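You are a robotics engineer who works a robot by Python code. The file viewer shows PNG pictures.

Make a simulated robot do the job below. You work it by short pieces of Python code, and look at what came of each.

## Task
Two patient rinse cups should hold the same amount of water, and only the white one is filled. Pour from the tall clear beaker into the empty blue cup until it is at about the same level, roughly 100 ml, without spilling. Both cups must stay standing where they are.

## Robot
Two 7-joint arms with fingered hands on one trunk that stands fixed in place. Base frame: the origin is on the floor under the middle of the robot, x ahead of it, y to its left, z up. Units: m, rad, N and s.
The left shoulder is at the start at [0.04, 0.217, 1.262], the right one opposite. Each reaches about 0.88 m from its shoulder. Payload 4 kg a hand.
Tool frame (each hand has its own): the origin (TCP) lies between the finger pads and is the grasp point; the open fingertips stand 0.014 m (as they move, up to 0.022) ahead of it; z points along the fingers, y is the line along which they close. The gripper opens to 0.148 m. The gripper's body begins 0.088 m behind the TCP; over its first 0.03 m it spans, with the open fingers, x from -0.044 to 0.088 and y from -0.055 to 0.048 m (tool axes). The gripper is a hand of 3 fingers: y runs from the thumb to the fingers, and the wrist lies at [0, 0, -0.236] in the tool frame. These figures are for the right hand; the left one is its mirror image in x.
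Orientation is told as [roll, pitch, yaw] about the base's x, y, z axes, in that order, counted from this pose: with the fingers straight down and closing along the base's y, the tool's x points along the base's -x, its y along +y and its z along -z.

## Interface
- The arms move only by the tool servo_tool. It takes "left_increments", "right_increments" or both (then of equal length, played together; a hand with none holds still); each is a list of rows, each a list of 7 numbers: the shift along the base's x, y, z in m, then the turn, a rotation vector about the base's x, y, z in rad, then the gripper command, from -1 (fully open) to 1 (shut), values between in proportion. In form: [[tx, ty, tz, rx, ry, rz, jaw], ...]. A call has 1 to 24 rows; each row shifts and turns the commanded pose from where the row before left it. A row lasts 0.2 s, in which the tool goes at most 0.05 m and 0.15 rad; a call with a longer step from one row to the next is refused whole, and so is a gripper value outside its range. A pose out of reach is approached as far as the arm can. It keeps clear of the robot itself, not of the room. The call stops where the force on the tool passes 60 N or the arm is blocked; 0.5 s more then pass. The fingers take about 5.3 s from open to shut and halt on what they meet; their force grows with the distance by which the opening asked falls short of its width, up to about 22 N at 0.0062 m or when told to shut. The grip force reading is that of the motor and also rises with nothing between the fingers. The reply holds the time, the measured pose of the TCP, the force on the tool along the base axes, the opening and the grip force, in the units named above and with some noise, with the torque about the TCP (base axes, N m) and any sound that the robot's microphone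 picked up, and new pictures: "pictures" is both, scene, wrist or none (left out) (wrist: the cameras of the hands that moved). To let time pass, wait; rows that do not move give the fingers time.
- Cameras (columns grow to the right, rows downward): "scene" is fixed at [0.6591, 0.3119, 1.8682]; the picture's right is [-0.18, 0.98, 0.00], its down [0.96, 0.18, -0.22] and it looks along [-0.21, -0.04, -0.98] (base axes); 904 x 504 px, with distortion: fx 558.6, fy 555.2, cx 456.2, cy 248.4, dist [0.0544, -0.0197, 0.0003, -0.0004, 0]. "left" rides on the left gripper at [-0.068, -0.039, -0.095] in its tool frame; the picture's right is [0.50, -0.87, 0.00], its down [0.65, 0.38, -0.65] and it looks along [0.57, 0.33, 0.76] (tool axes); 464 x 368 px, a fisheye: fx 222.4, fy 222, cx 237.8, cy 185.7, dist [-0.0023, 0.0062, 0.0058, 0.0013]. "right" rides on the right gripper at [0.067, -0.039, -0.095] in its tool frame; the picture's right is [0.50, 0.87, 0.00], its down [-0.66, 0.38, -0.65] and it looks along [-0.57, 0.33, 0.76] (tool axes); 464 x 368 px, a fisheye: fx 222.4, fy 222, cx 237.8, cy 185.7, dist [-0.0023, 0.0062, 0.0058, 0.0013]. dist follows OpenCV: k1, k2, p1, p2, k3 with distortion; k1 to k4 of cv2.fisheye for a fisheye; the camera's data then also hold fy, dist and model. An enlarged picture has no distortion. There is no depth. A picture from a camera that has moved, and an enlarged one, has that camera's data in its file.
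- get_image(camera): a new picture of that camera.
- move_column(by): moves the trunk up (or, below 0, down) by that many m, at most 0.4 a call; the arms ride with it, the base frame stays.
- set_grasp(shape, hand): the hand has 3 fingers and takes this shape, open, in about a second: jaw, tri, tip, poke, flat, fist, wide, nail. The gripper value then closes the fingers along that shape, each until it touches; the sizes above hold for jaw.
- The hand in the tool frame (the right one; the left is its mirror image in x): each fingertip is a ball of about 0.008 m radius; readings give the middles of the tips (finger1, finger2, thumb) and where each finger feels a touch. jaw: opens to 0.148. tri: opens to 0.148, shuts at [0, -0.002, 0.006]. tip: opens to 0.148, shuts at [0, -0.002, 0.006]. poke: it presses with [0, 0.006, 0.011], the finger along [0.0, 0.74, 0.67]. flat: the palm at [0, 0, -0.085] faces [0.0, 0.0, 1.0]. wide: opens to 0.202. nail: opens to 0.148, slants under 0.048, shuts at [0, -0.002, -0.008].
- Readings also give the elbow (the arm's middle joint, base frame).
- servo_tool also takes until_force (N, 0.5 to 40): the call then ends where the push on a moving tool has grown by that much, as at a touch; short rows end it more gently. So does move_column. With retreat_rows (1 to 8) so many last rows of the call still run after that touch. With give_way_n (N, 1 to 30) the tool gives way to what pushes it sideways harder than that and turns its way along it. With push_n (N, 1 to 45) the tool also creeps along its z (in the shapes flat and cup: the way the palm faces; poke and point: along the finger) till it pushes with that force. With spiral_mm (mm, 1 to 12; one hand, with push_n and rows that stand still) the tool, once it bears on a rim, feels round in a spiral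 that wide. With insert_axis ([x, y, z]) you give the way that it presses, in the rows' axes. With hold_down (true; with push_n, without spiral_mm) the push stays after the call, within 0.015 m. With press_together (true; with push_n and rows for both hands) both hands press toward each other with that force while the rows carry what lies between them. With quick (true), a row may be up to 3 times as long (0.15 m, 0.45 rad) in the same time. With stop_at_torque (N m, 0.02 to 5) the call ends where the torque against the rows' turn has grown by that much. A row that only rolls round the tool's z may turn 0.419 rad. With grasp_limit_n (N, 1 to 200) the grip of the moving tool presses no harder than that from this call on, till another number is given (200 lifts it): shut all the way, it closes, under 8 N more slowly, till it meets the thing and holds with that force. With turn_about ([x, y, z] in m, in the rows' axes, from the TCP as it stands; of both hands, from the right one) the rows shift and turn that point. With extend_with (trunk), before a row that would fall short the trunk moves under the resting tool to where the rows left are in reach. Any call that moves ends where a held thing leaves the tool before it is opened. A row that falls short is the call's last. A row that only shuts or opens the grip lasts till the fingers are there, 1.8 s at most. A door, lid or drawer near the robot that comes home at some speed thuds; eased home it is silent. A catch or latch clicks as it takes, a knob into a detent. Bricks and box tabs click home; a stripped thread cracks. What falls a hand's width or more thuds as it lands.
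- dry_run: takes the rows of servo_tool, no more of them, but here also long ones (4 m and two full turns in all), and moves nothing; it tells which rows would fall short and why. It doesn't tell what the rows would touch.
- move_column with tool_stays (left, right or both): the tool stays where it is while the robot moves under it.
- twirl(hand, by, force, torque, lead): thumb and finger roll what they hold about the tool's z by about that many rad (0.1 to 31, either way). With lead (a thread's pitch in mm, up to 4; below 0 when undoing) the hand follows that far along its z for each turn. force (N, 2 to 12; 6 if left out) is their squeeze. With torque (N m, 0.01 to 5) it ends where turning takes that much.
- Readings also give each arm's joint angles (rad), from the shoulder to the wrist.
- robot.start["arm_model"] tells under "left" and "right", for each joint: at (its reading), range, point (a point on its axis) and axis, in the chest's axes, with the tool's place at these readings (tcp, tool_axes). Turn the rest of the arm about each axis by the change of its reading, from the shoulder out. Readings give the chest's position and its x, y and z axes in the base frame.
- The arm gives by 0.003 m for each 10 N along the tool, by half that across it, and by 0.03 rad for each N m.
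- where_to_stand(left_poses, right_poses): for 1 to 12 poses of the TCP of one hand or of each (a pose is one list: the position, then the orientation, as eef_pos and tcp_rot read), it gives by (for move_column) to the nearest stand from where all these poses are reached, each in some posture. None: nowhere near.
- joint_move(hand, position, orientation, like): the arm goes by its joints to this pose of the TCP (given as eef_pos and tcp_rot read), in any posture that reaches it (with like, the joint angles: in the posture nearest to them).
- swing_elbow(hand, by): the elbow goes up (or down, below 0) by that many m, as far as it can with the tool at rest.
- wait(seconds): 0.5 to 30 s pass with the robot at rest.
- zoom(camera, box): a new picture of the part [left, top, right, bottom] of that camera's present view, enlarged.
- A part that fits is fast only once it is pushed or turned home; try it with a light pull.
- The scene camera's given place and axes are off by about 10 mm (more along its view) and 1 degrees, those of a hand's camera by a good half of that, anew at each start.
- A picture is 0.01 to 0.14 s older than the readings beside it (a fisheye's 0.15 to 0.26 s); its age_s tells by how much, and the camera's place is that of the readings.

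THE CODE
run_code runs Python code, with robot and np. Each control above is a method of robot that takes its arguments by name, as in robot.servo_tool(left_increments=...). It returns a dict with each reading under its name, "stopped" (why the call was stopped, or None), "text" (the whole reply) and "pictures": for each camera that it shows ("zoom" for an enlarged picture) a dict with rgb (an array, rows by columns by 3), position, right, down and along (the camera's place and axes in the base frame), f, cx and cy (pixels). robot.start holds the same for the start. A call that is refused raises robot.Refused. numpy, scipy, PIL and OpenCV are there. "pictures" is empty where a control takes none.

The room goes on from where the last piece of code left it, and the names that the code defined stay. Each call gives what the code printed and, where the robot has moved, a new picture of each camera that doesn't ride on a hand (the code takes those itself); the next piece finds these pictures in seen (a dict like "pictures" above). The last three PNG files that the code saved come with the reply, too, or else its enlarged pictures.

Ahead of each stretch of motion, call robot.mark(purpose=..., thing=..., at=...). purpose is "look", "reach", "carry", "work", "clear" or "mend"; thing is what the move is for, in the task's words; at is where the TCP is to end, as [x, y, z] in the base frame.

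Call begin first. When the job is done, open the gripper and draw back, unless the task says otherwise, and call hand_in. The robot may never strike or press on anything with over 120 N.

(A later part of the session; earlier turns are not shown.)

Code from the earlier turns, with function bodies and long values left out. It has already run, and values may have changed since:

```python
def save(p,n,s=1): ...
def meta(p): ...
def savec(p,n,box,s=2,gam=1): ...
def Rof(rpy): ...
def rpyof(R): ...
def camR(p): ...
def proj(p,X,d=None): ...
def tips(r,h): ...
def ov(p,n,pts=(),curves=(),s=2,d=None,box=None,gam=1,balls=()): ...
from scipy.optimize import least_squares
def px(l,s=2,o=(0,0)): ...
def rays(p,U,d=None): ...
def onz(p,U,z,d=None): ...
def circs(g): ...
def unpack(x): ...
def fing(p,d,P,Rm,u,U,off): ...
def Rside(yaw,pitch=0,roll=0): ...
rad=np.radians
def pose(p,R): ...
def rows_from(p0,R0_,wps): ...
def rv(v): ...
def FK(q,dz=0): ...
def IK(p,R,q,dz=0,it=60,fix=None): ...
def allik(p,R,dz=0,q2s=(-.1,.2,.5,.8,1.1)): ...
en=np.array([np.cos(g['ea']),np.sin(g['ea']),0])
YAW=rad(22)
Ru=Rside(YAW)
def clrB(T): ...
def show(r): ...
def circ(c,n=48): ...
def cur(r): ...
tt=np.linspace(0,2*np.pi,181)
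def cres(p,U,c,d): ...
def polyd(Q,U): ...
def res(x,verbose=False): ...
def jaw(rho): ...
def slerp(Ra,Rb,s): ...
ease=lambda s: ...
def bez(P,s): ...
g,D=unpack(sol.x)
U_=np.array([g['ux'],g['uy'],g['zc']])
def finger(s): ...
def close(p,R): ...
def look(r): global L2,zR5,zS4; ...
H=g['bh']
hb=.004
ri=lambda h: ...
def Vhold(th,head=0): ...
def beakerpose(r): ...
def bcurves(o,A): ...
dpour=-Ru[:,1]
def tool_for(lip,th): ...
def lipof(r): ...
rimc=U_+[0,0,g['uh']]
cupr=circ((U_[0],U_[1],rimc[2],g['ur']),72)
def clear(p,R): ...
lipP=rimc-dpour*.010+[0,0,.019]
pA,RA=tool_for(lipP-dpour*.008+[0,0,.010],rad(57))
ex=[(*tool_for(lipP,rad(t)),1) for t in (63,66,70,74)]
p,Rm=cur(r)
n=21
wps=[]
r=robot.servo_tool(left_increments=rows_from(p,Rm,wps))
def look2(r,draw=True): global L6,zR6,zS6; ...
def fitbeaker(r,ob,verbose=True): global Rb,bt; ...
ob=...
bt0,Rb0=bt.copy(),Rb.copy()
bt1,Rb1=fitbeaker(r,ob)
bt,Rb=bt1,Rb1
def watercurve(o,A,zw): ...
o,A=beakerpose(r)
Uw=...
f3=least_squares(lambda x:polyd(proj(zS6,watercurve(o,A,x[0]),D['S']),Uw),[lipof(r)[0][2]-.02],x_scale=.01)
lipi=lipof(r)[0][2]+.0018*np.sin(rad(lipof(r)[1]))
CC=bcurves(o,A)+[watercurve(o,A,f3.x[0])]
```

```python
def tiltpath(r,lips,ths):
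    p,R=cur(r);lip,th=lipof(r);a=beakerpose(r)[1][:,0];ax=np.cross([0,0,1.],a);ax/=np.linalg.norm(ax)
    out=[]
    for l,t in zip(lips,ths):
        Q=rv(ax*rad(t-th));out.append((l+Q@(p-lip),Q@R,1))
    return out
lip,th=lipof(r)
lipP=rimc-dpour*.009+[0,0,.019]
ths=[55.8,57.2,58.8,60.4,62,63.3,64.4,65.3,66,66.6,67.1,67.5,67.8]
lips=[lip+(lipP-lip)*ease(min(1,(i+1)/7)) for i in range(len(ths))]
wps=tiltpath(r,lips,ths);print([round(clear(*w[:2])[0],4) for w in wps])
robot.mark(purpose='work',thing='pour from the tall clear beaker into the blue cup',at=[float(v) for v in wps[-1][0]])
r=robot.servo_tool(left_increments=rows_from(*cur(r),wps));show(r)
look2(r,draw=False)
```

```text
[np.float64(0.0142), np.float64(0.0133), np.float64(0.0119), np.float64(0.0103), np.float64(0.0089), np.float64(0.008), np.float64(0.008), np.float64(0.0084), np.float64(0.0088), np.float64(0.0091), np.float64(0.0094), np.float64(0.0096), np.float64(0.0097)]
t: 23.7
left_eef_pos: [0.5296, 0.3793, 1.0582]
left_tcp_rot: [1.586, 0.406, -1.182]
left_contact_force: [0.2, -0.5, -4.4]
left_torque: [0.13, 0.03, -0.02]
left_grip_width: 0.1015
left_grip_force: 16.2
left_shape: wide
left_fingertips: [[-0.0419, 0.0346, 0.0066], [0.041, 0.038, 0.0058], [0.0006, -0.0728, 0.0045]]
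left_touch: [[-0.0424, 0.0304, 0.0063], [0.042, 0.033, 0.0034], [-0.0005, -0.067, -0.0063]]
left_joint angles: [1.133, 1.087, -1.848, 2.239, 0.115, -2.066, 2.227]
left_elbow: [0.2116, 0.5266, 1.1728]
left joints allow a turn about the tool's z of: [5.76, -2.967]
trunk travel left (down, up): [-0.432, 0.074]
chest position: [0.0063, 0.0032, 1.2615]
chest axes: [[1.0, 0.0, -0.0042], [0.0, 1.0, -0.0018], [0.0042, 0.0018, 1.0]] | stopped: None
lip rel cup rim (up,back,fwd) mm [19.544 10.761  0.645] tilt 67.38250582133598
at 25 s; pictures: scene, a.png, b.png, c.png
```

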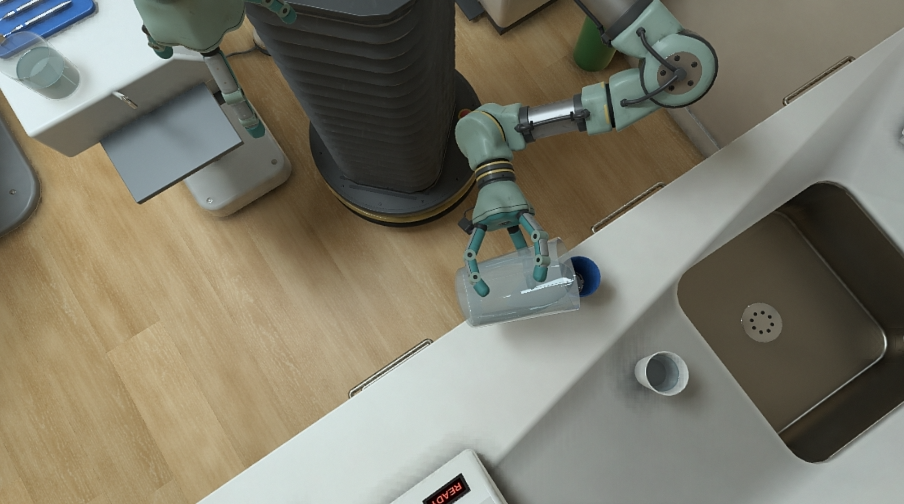

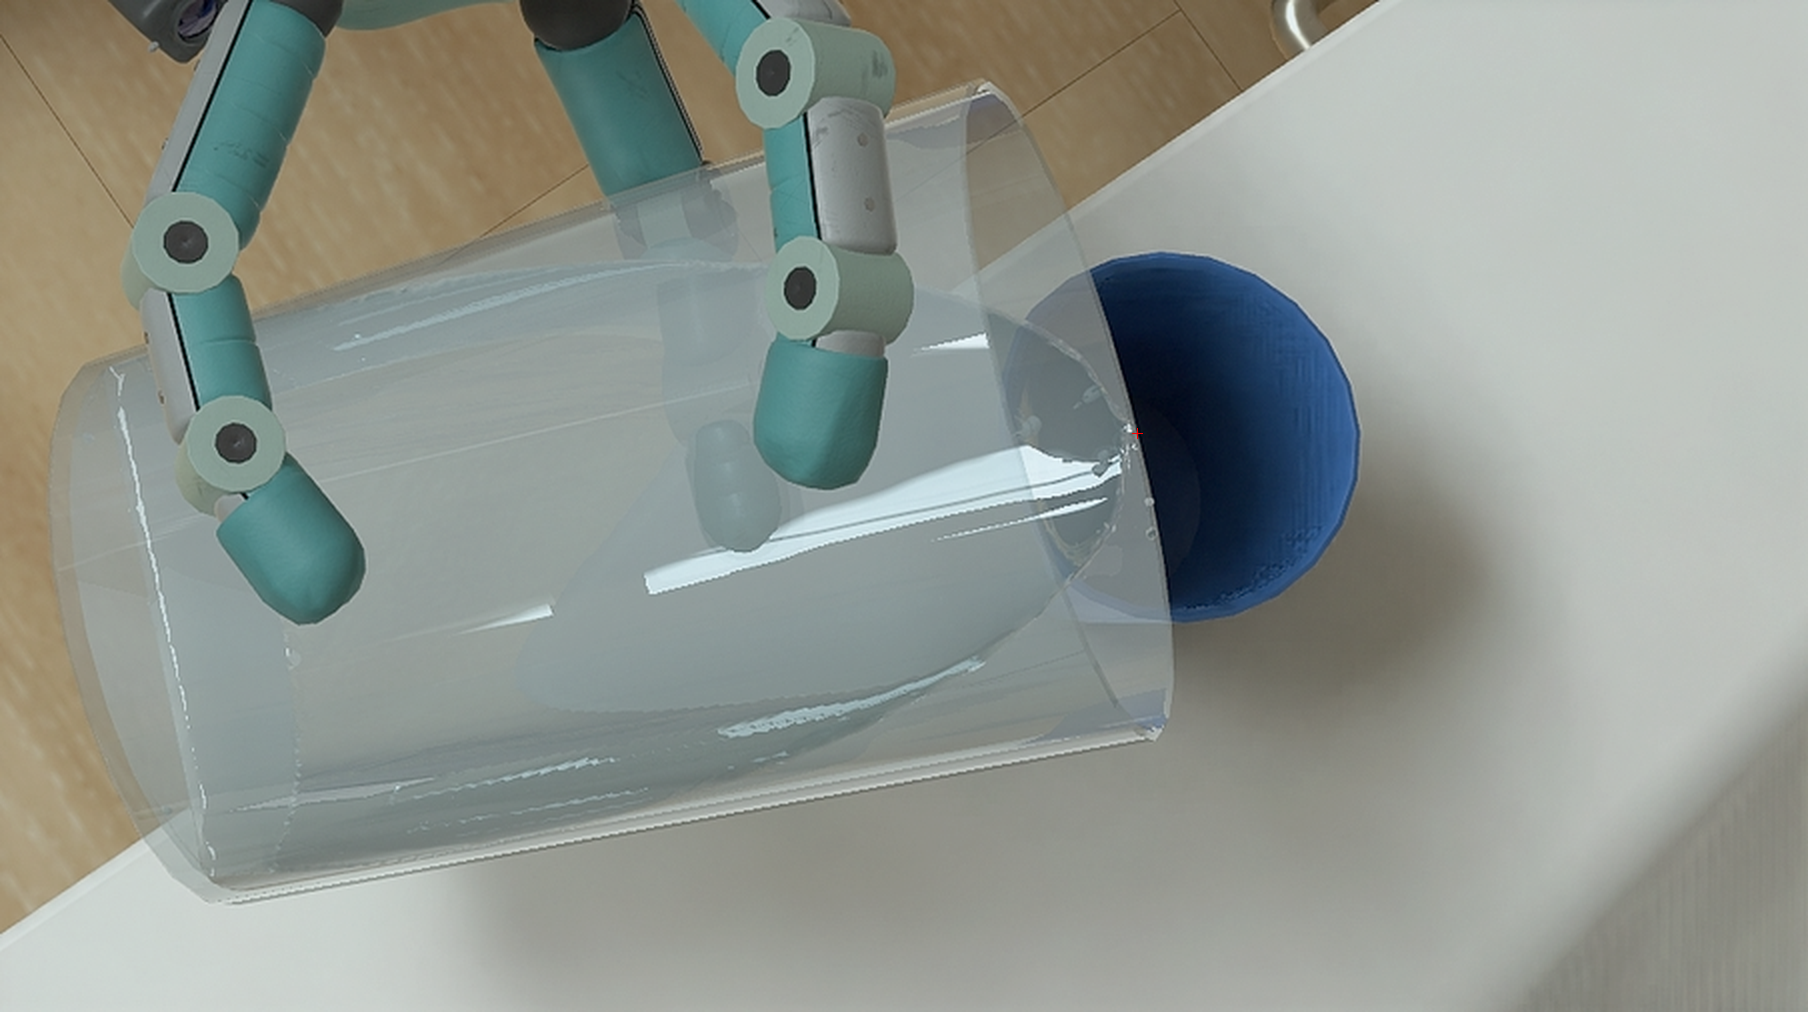

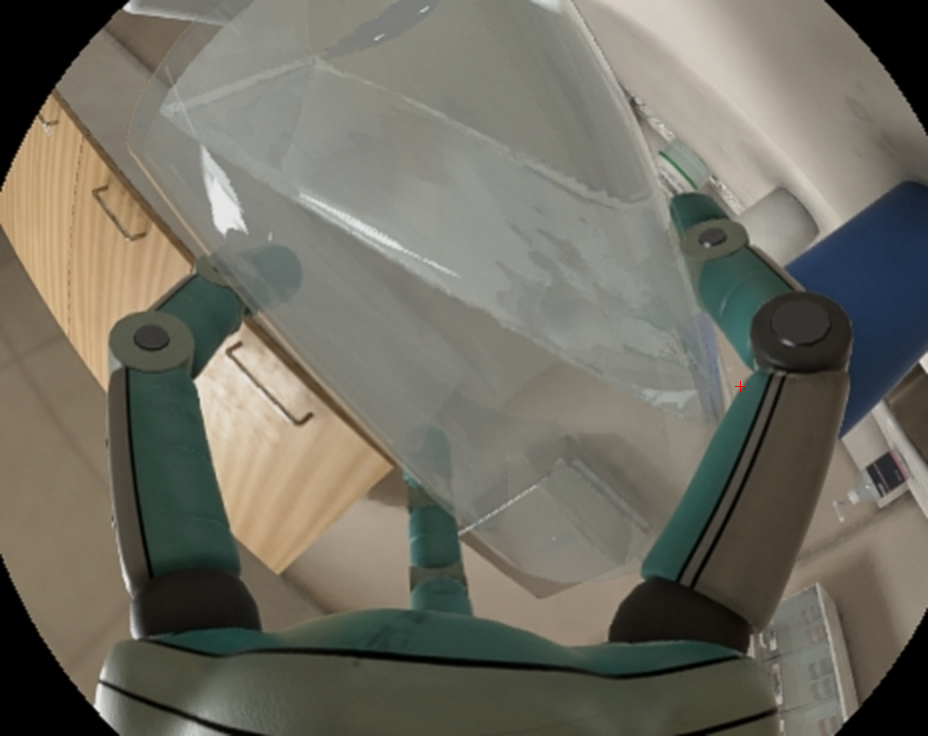

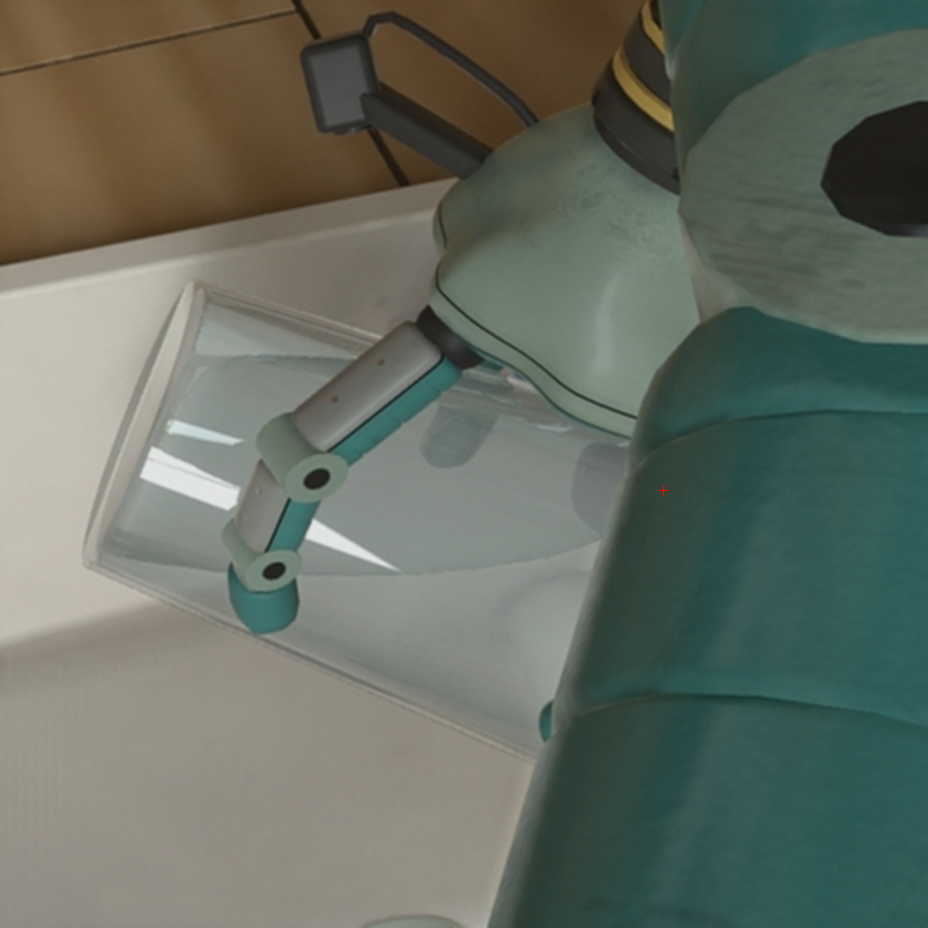

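```python
zS7,L7,zR7,r7=zS6,L6,zR6,r
q_=robot.zoom(camera='scene',box=[450,228,650,340]);print(q_['text']);zS6=q_['pictures']['zoom']
q_=robot.get_image(camera='left');L6=q_['pictures']['left'];print(q_['text'])
ov(zS6,'a.png',gam=.8);ov(L6,'b.png')
ob=[('S',zS7,'rim',px([(983,80),(1020,120),(1065,210),(1105,320),(1138,440),(1165,570),(1174,680),(1158,740),(1110,695),(1060,580),(1020,460),(985,330),(966,200),(968,115)])),
('S',zS7,'base',px([(80,370),(57,420),(50,500),(57,580),(78,680),(112,780),(160,860),(210,902)])),
('L',L7,'base',px([(128,148),(133,115),(152,75),(185,30)])),
('L',L7,'rim',px([(455,500),(462,535),(500,575),(540,597),(590,583),(560,365)])),
('R',zR7,'base',px([(190,282),(160,335),(120,430),(95,510),(83,560)]))]
bt2,Rb2=fitbeaker(r7,ob);print(bt2*1000,(bt2+Rb2[:,0]*H)*1000,Rb2,sep='\n')
bt,Rb=bt2,Rb2;print(lipof(r7),(lipof(r7)[0]-rimc)@Ru*1000)
```

```text
4.50 times; it has an f, cx and cy of its own
taken
rms 1.270467388038053 [-0.6 -0.2  0.   0.  -0.2 -0.1 -0.1  0.9  0.2 -0.6 -0.8 -0.8 -1.4 -2.2  0.3 -0.5 -0.8 -0.9 -0.8 -0.4 -0.7 -1.2 -1.9 -1.7 -1.2 -0.8 -2.1 -2.6 -1.7 -3.9  1.9
  1.4 -3.  -3.1 -3.3 -2.5 -2.2]
[-89.318 -15.889   4.737]
[ 69.372 -14.779   2.227]
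[[ 1.    -0.007  0.016]
 [ 0.007  1.    -0.003]
 [-0.016  0.003  1.   ]]
(array([0.497, 0.465, 1.022]), np.float64(66.35416906830652)) [28.296 12.97  -0.683]
at 27 s; pictures: a.png, b.png
```

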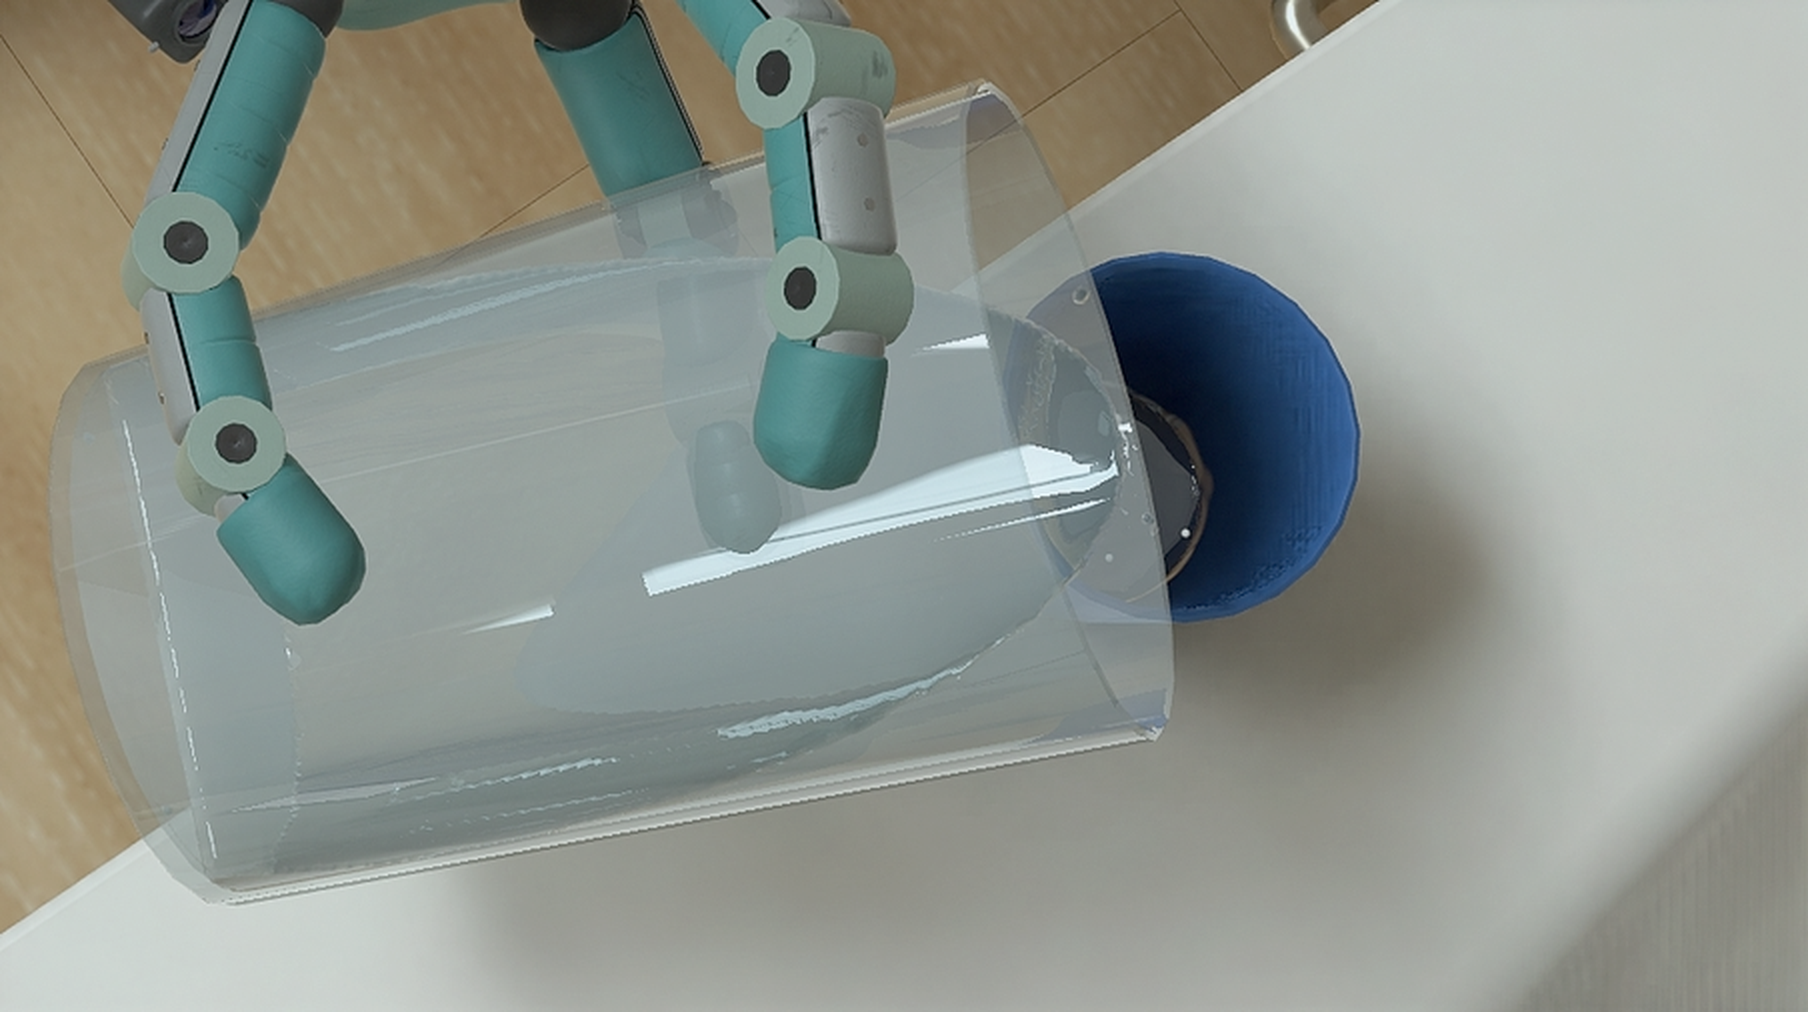

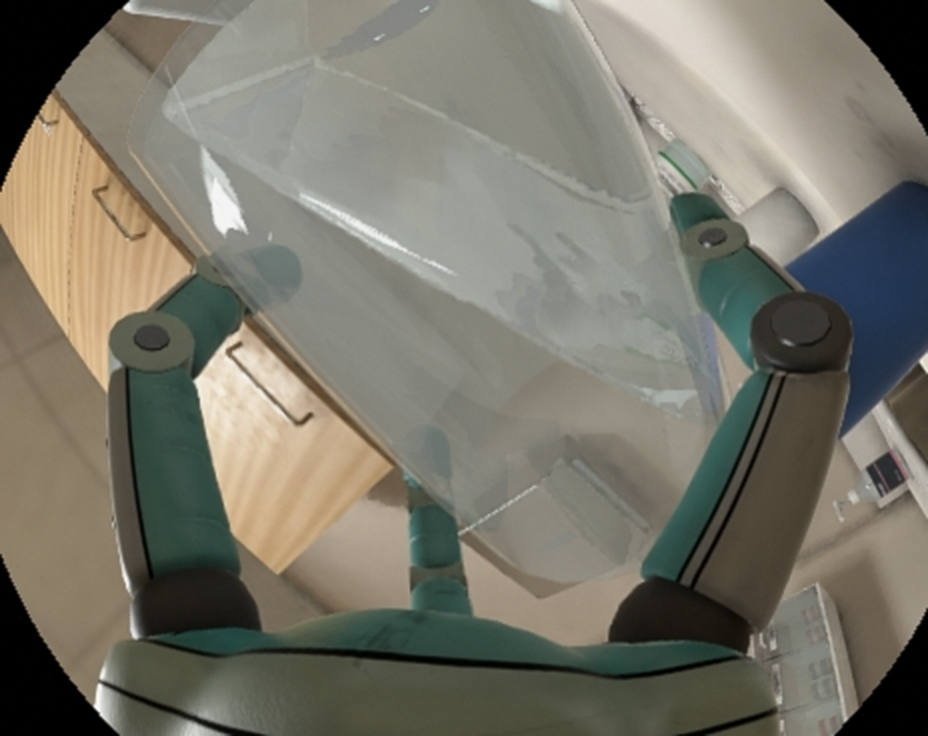

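```python
rw=lambda h:.0275+(h-.0542)*.125
def cupvol(h):
    a,b=.0218,.0218+(h-.003)*.128
    return np.pi*(h-.003)*(a*a+a*b+b*b)/3*1e6
def marks(c,hs): return [circ((c[0],c[1],g['zc']+h,rw(h)),16) for h in hs]
lip,th=lipof(r);n=10
ths=[th+3.0*(i+1)/n for i in range(n)]
lips=[lip+(dpour*.002+[0,0,-.005])*ease(min(1,(i+1)/4)) for i in range(n)]
wps=tiltpath(r,lips,ths)
robot.mark(purpose='work',thing='pour from the tall clear beaker into the blue cup',at=[float(v) for v in wps[-1][0]])
r=robot.servo_tool(left_increments=rows_from(*cur(r),wps))
zA=robot.zoom(camera='scene',box=[450,228,650,340])['pictures']['zoom']
r=robot.wait(seconds=2)
zB=robot.zoom(camera='scene',box=[504,235,654,319])['pictures']['zoom']
L6=robot.get_image(camera='left')['pictures']['left']
show(r);print(lipof(r),(lipof(r)[0]-rimc)@Ru*1000)
ov(zA,'a.png',gam=.8);ov(zB,'b.png',curves=marks(U_,[.0542]),d=D['S'],box=(200,0,706,506),gam=.6);ov(L6,'c.png')
```

```text
t: 31.5
left_eef_pos: [0.5267, 0.3836, 1.0578]
left_tcp_rot: [1.586, 0.349, -1.183]
left_contact_force: [-1.0, -0.4, -3.2]
left_mean force: [0.05, -0.14, -3.79]
left_torque: [0.09, 0.07, 0.01]
left_grip_width: 0.1015
left_grip_force: 16.2
left_shape: wide
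left_fingertips: [[-0.042, 0.0346, 0.0061], [0.041, 0.038, 0.0058], [-0.0006, -0.0716, 0.0043]]
left_touch: [[-0.0419, 0.0296, 0.0053], [0.0417, 0.0337, 0.004], [0.0006, -0.0669, -0.0055]]
left_joint angles: [1.145, 1.103, -1.866, 2.243, 0.108, -2.058, 2.29]
left_elbow: [0.2095, 0.5304, 1.1755]
trunk travel left (down, up): [-0.432, 0.074]
chest position: [0.0062, 0.0032, 1.261]
chest axes: [[1.0, 0.0, -0.0041], [0.0, 1.0, -0.0018], [0.0041, 0.0018, 1.0]] | stopped: None
(array([0.495, 0.467, 1.017]), np.float64(69.61954660007757)) [22.746 10.103 -1.603]
at 32 s; pictures: scene, a.png, b.png, c.png
```

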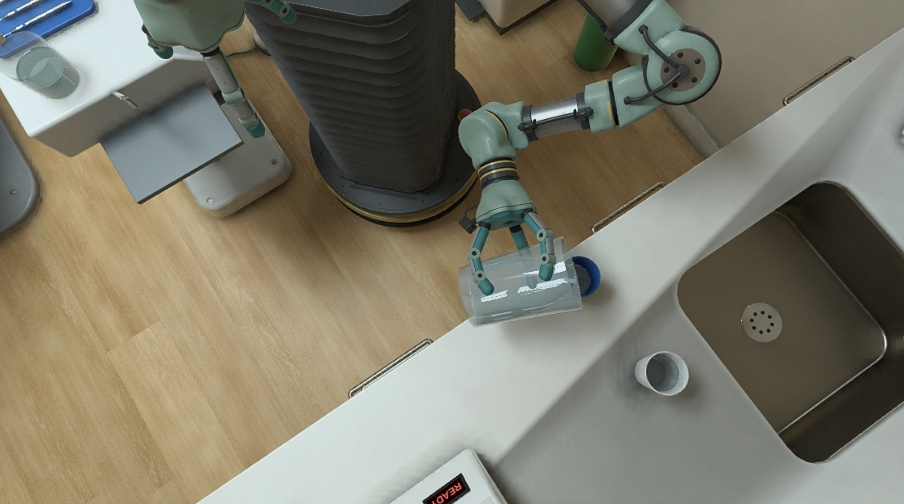

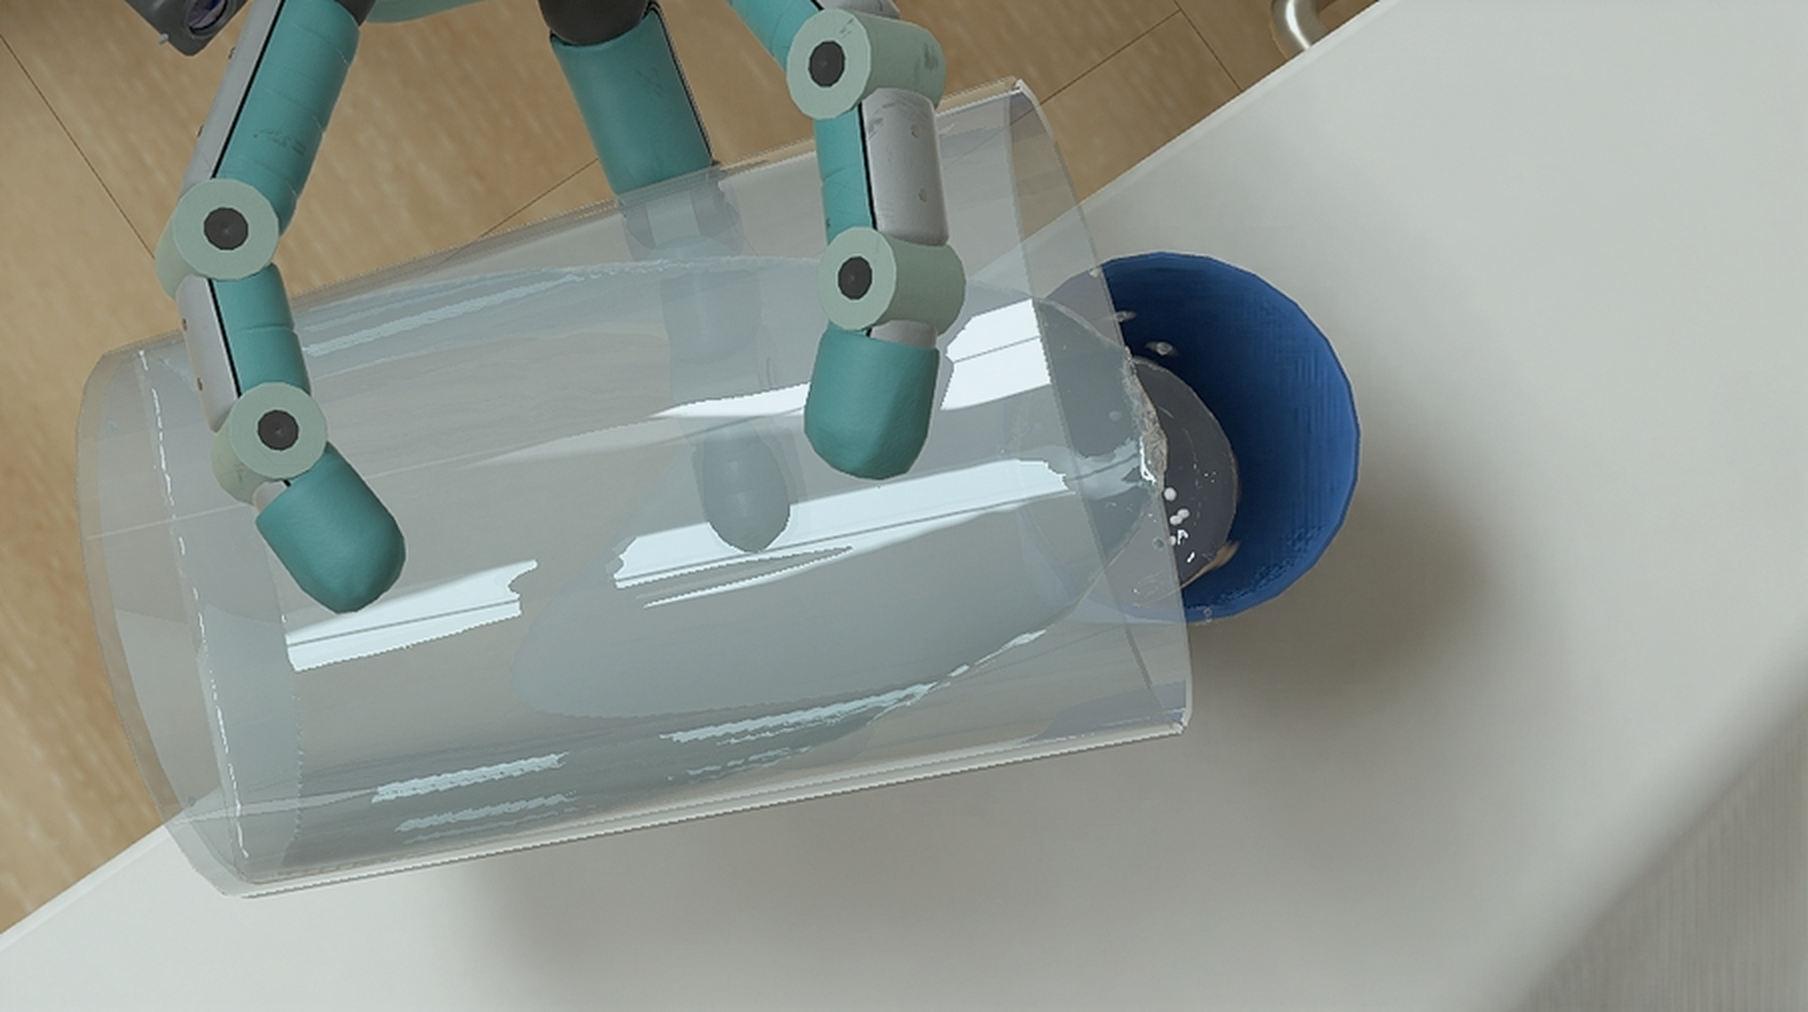

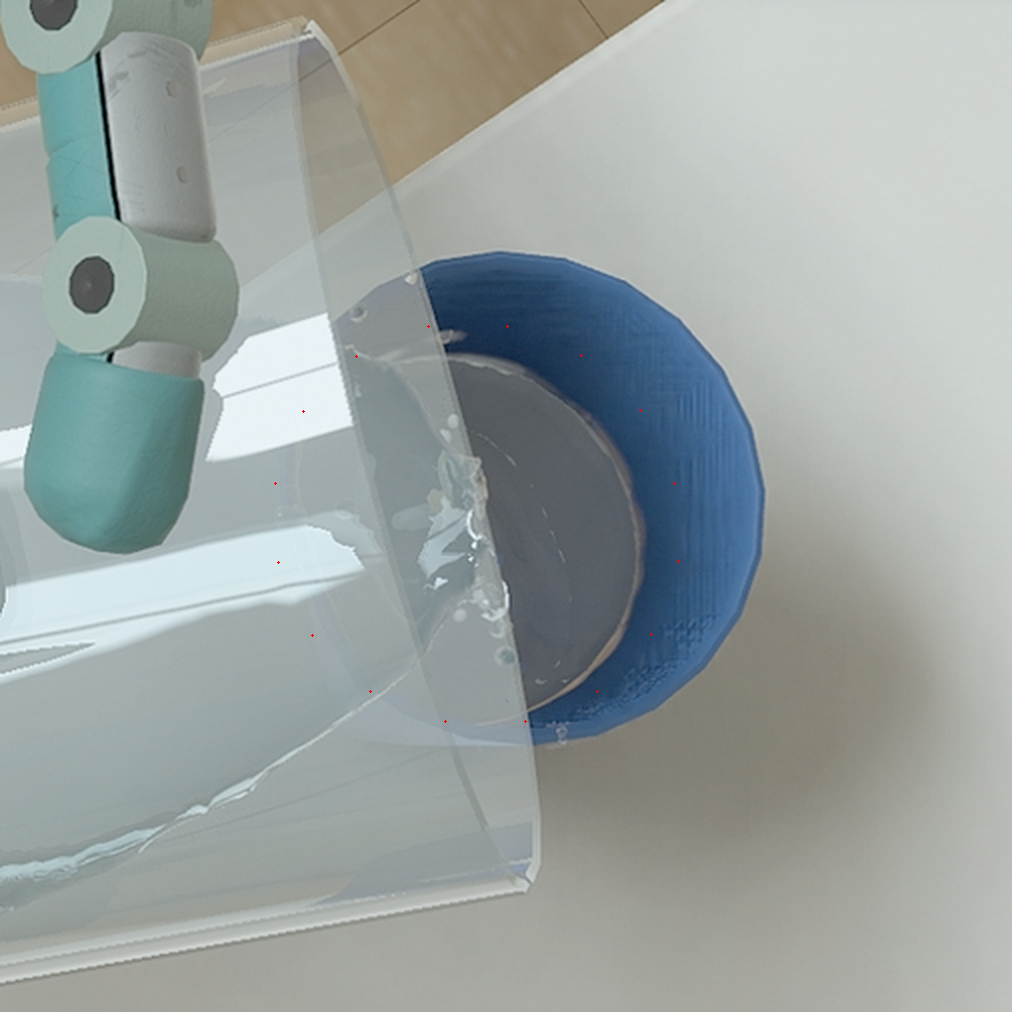

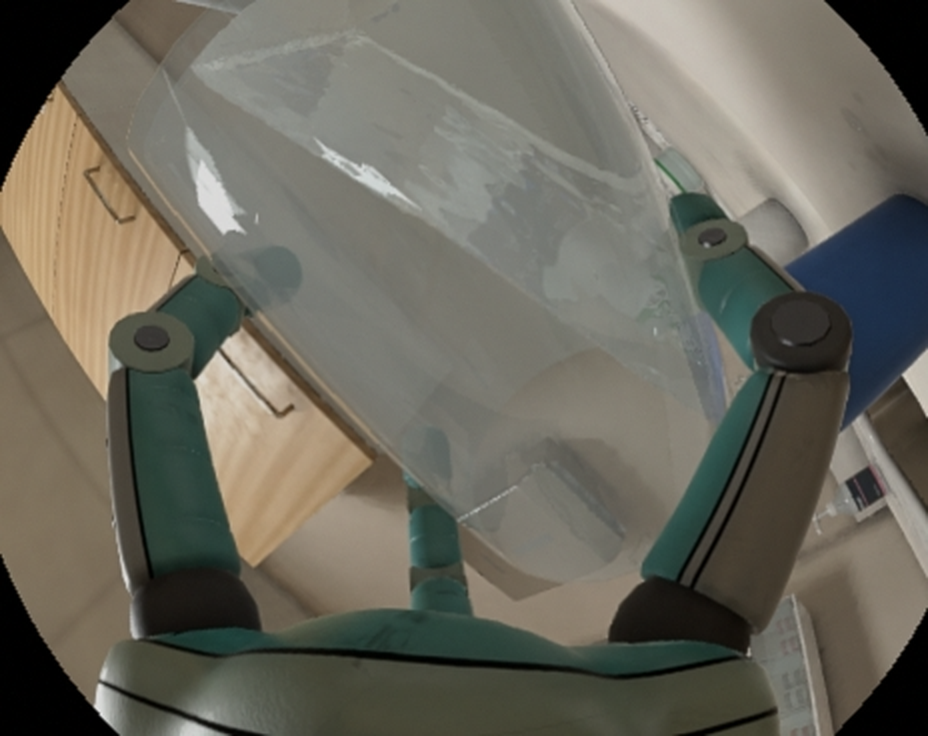

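```python
from scipy.ndimage import map_coordinates
def level(z):
    im=z['rgb'].astype(float);s=(im[...,2]-im[...,0])/(im.sum(2)+5)
    hs=np.linspace(.072,.004,341);out=[]
    for a in np.radians(np.linspace(75,170,20)):
        X=np.c_[U_[0]+rw(hs)*np.cos(a),U_[1]+rw(hs)*np.sin(a),g['zc']+hs];u=proj(z,X,D['S'])
        v=map_coordinates(s,[u[:,1],u[:,0]],order=1);k=np.argmax(v<.5*np.median(v[:20]));out.append(hs[k])
    return np.median(out),np.std(out)
zC=robot.zoom(camera='scene',box=[504,235,654,319])['pictures']['zoom']
for z in (zS6,zA,zB,zC):
    h,s=level(z);print(h,s,cupvol(h))
print('white',cupvol(g['wwh']))
ov(zC,'b.png',curves=marks(U_,[.0542,h]),d=D['S'],box=(200,0,706,506),gam=.6)
```

```text
0.008899999999999998 0.0014981321704042002 9.117440560746406
0.0242 0.0035016567507395687 35.755225184803685
0.0403 0.0006999285677838855 68.7761363958043
0.0448 0.0007552483035399694 78.97774482478358
white 101.69625057472805
at 36 s; pictures: b.png
```

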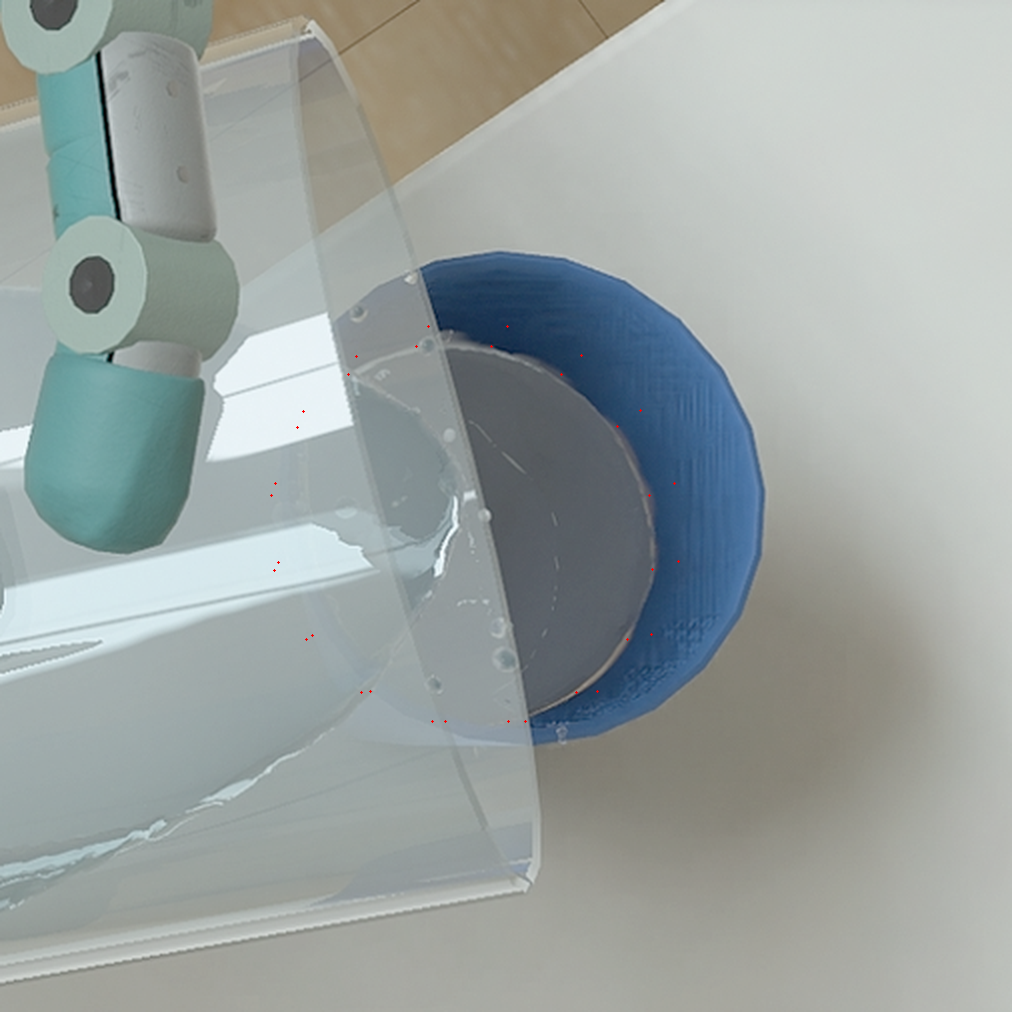

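```python
lip,th=lipof(r)
wps=tiltpath(r,[lip]*3,[th+.45,th+.9,th+1.35])
r=robot.servo_tool(left_increments=rows_from(*cur(r),wps))
for k in range(8):
    zC=robot.zoom(camera='scene',box=[504,235,654,319])['pictures']['zoom'];h,s=level(zC);print(r['t'],lipof(r)[1],h,s,cupvol(h))
    if cupvol(h)>=96.5: break
    r=robot.wait(seconds=.5)
if cupvol(h)>=95:
    lip,th=lipof(r);n=6
    fr=[.12,.3,.52,.74,.91,1]
    wps=tiltpath(r,[lip+np.array([0,0,.007])*f for f in fr],[th-11*f for f in fr])
    r=robot.servo_tool(left_increments=rows_from(*cur(r),wps))
show(r)
zC=robot.zoom(camera='scene',box=[504,235,654,319])['pictures']['zoom'];h,s=level(zC);print(h,s,cupvol(h))
look2(r)
ov(zC,'c.png',curves=marks(U_,[.0542]),d=D['S'],box=(200,0,706,506),gam=.6)
```

```text
40.8 70.81984418793296 0.046799999999999994 0.0009322553298319078 83.65316711099989
41.6 70.76621267347929 0.051699999999999996 0.0020154403985233596 95.48224611084993
42.5 70.82167147725838 0.0544 0.001388344337691481 102.23085703903098
t: 44.7
left_eef_pos: [0.5284, 0.3776, 1.0491]
left_tcp_rot: [1.585, 0.515, -1.184]
left_contact_force: [-0.3, -0.7, -3.6]
left_torque: [0.03, 0.03, 0.02]
left_grip_width: 0.1015
left_grip_force: 16.6
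left_shape: wide
left_fingertips: [[-0.042, 0.0346, 0.0061], [0.041, 0.038, 0.0058], [-0.0006, -0.0716, 0.0043]]
left_touch: [[-0.0426, 0.0298, 0.0052], [0.0424, 0.0339, 0.004], [-0.0001, -0.0669, -0.0069]]
left_joint angles: [1.147, 1.075, -1.892, 2.22, 0.113, -2.079, 2.154]
left_elbow: [0.2166, 0.5215, 1.1707]
left joints allow a turn about the tool's z of: [5.76, -3.142]
trunk travel left (down, up): [-0.432, 0.074]
chest position: [0.0062, 0.0031, 1.261]
chest axes: [[1.0, 0.0, -0.0041], [0.0, 1.0, -0.0018], [0.0041, 0.0018, 1.0]] | stopped: None
0.05499999999999999 0.0008039900496896713 103.75307268422219
lip rel cup rim (up,back,fwd) mm [29.354 10.715 -2.392] tilt 60.10900845543017
at 45 s; pictures: scene, a.png, b.png, c.png
```

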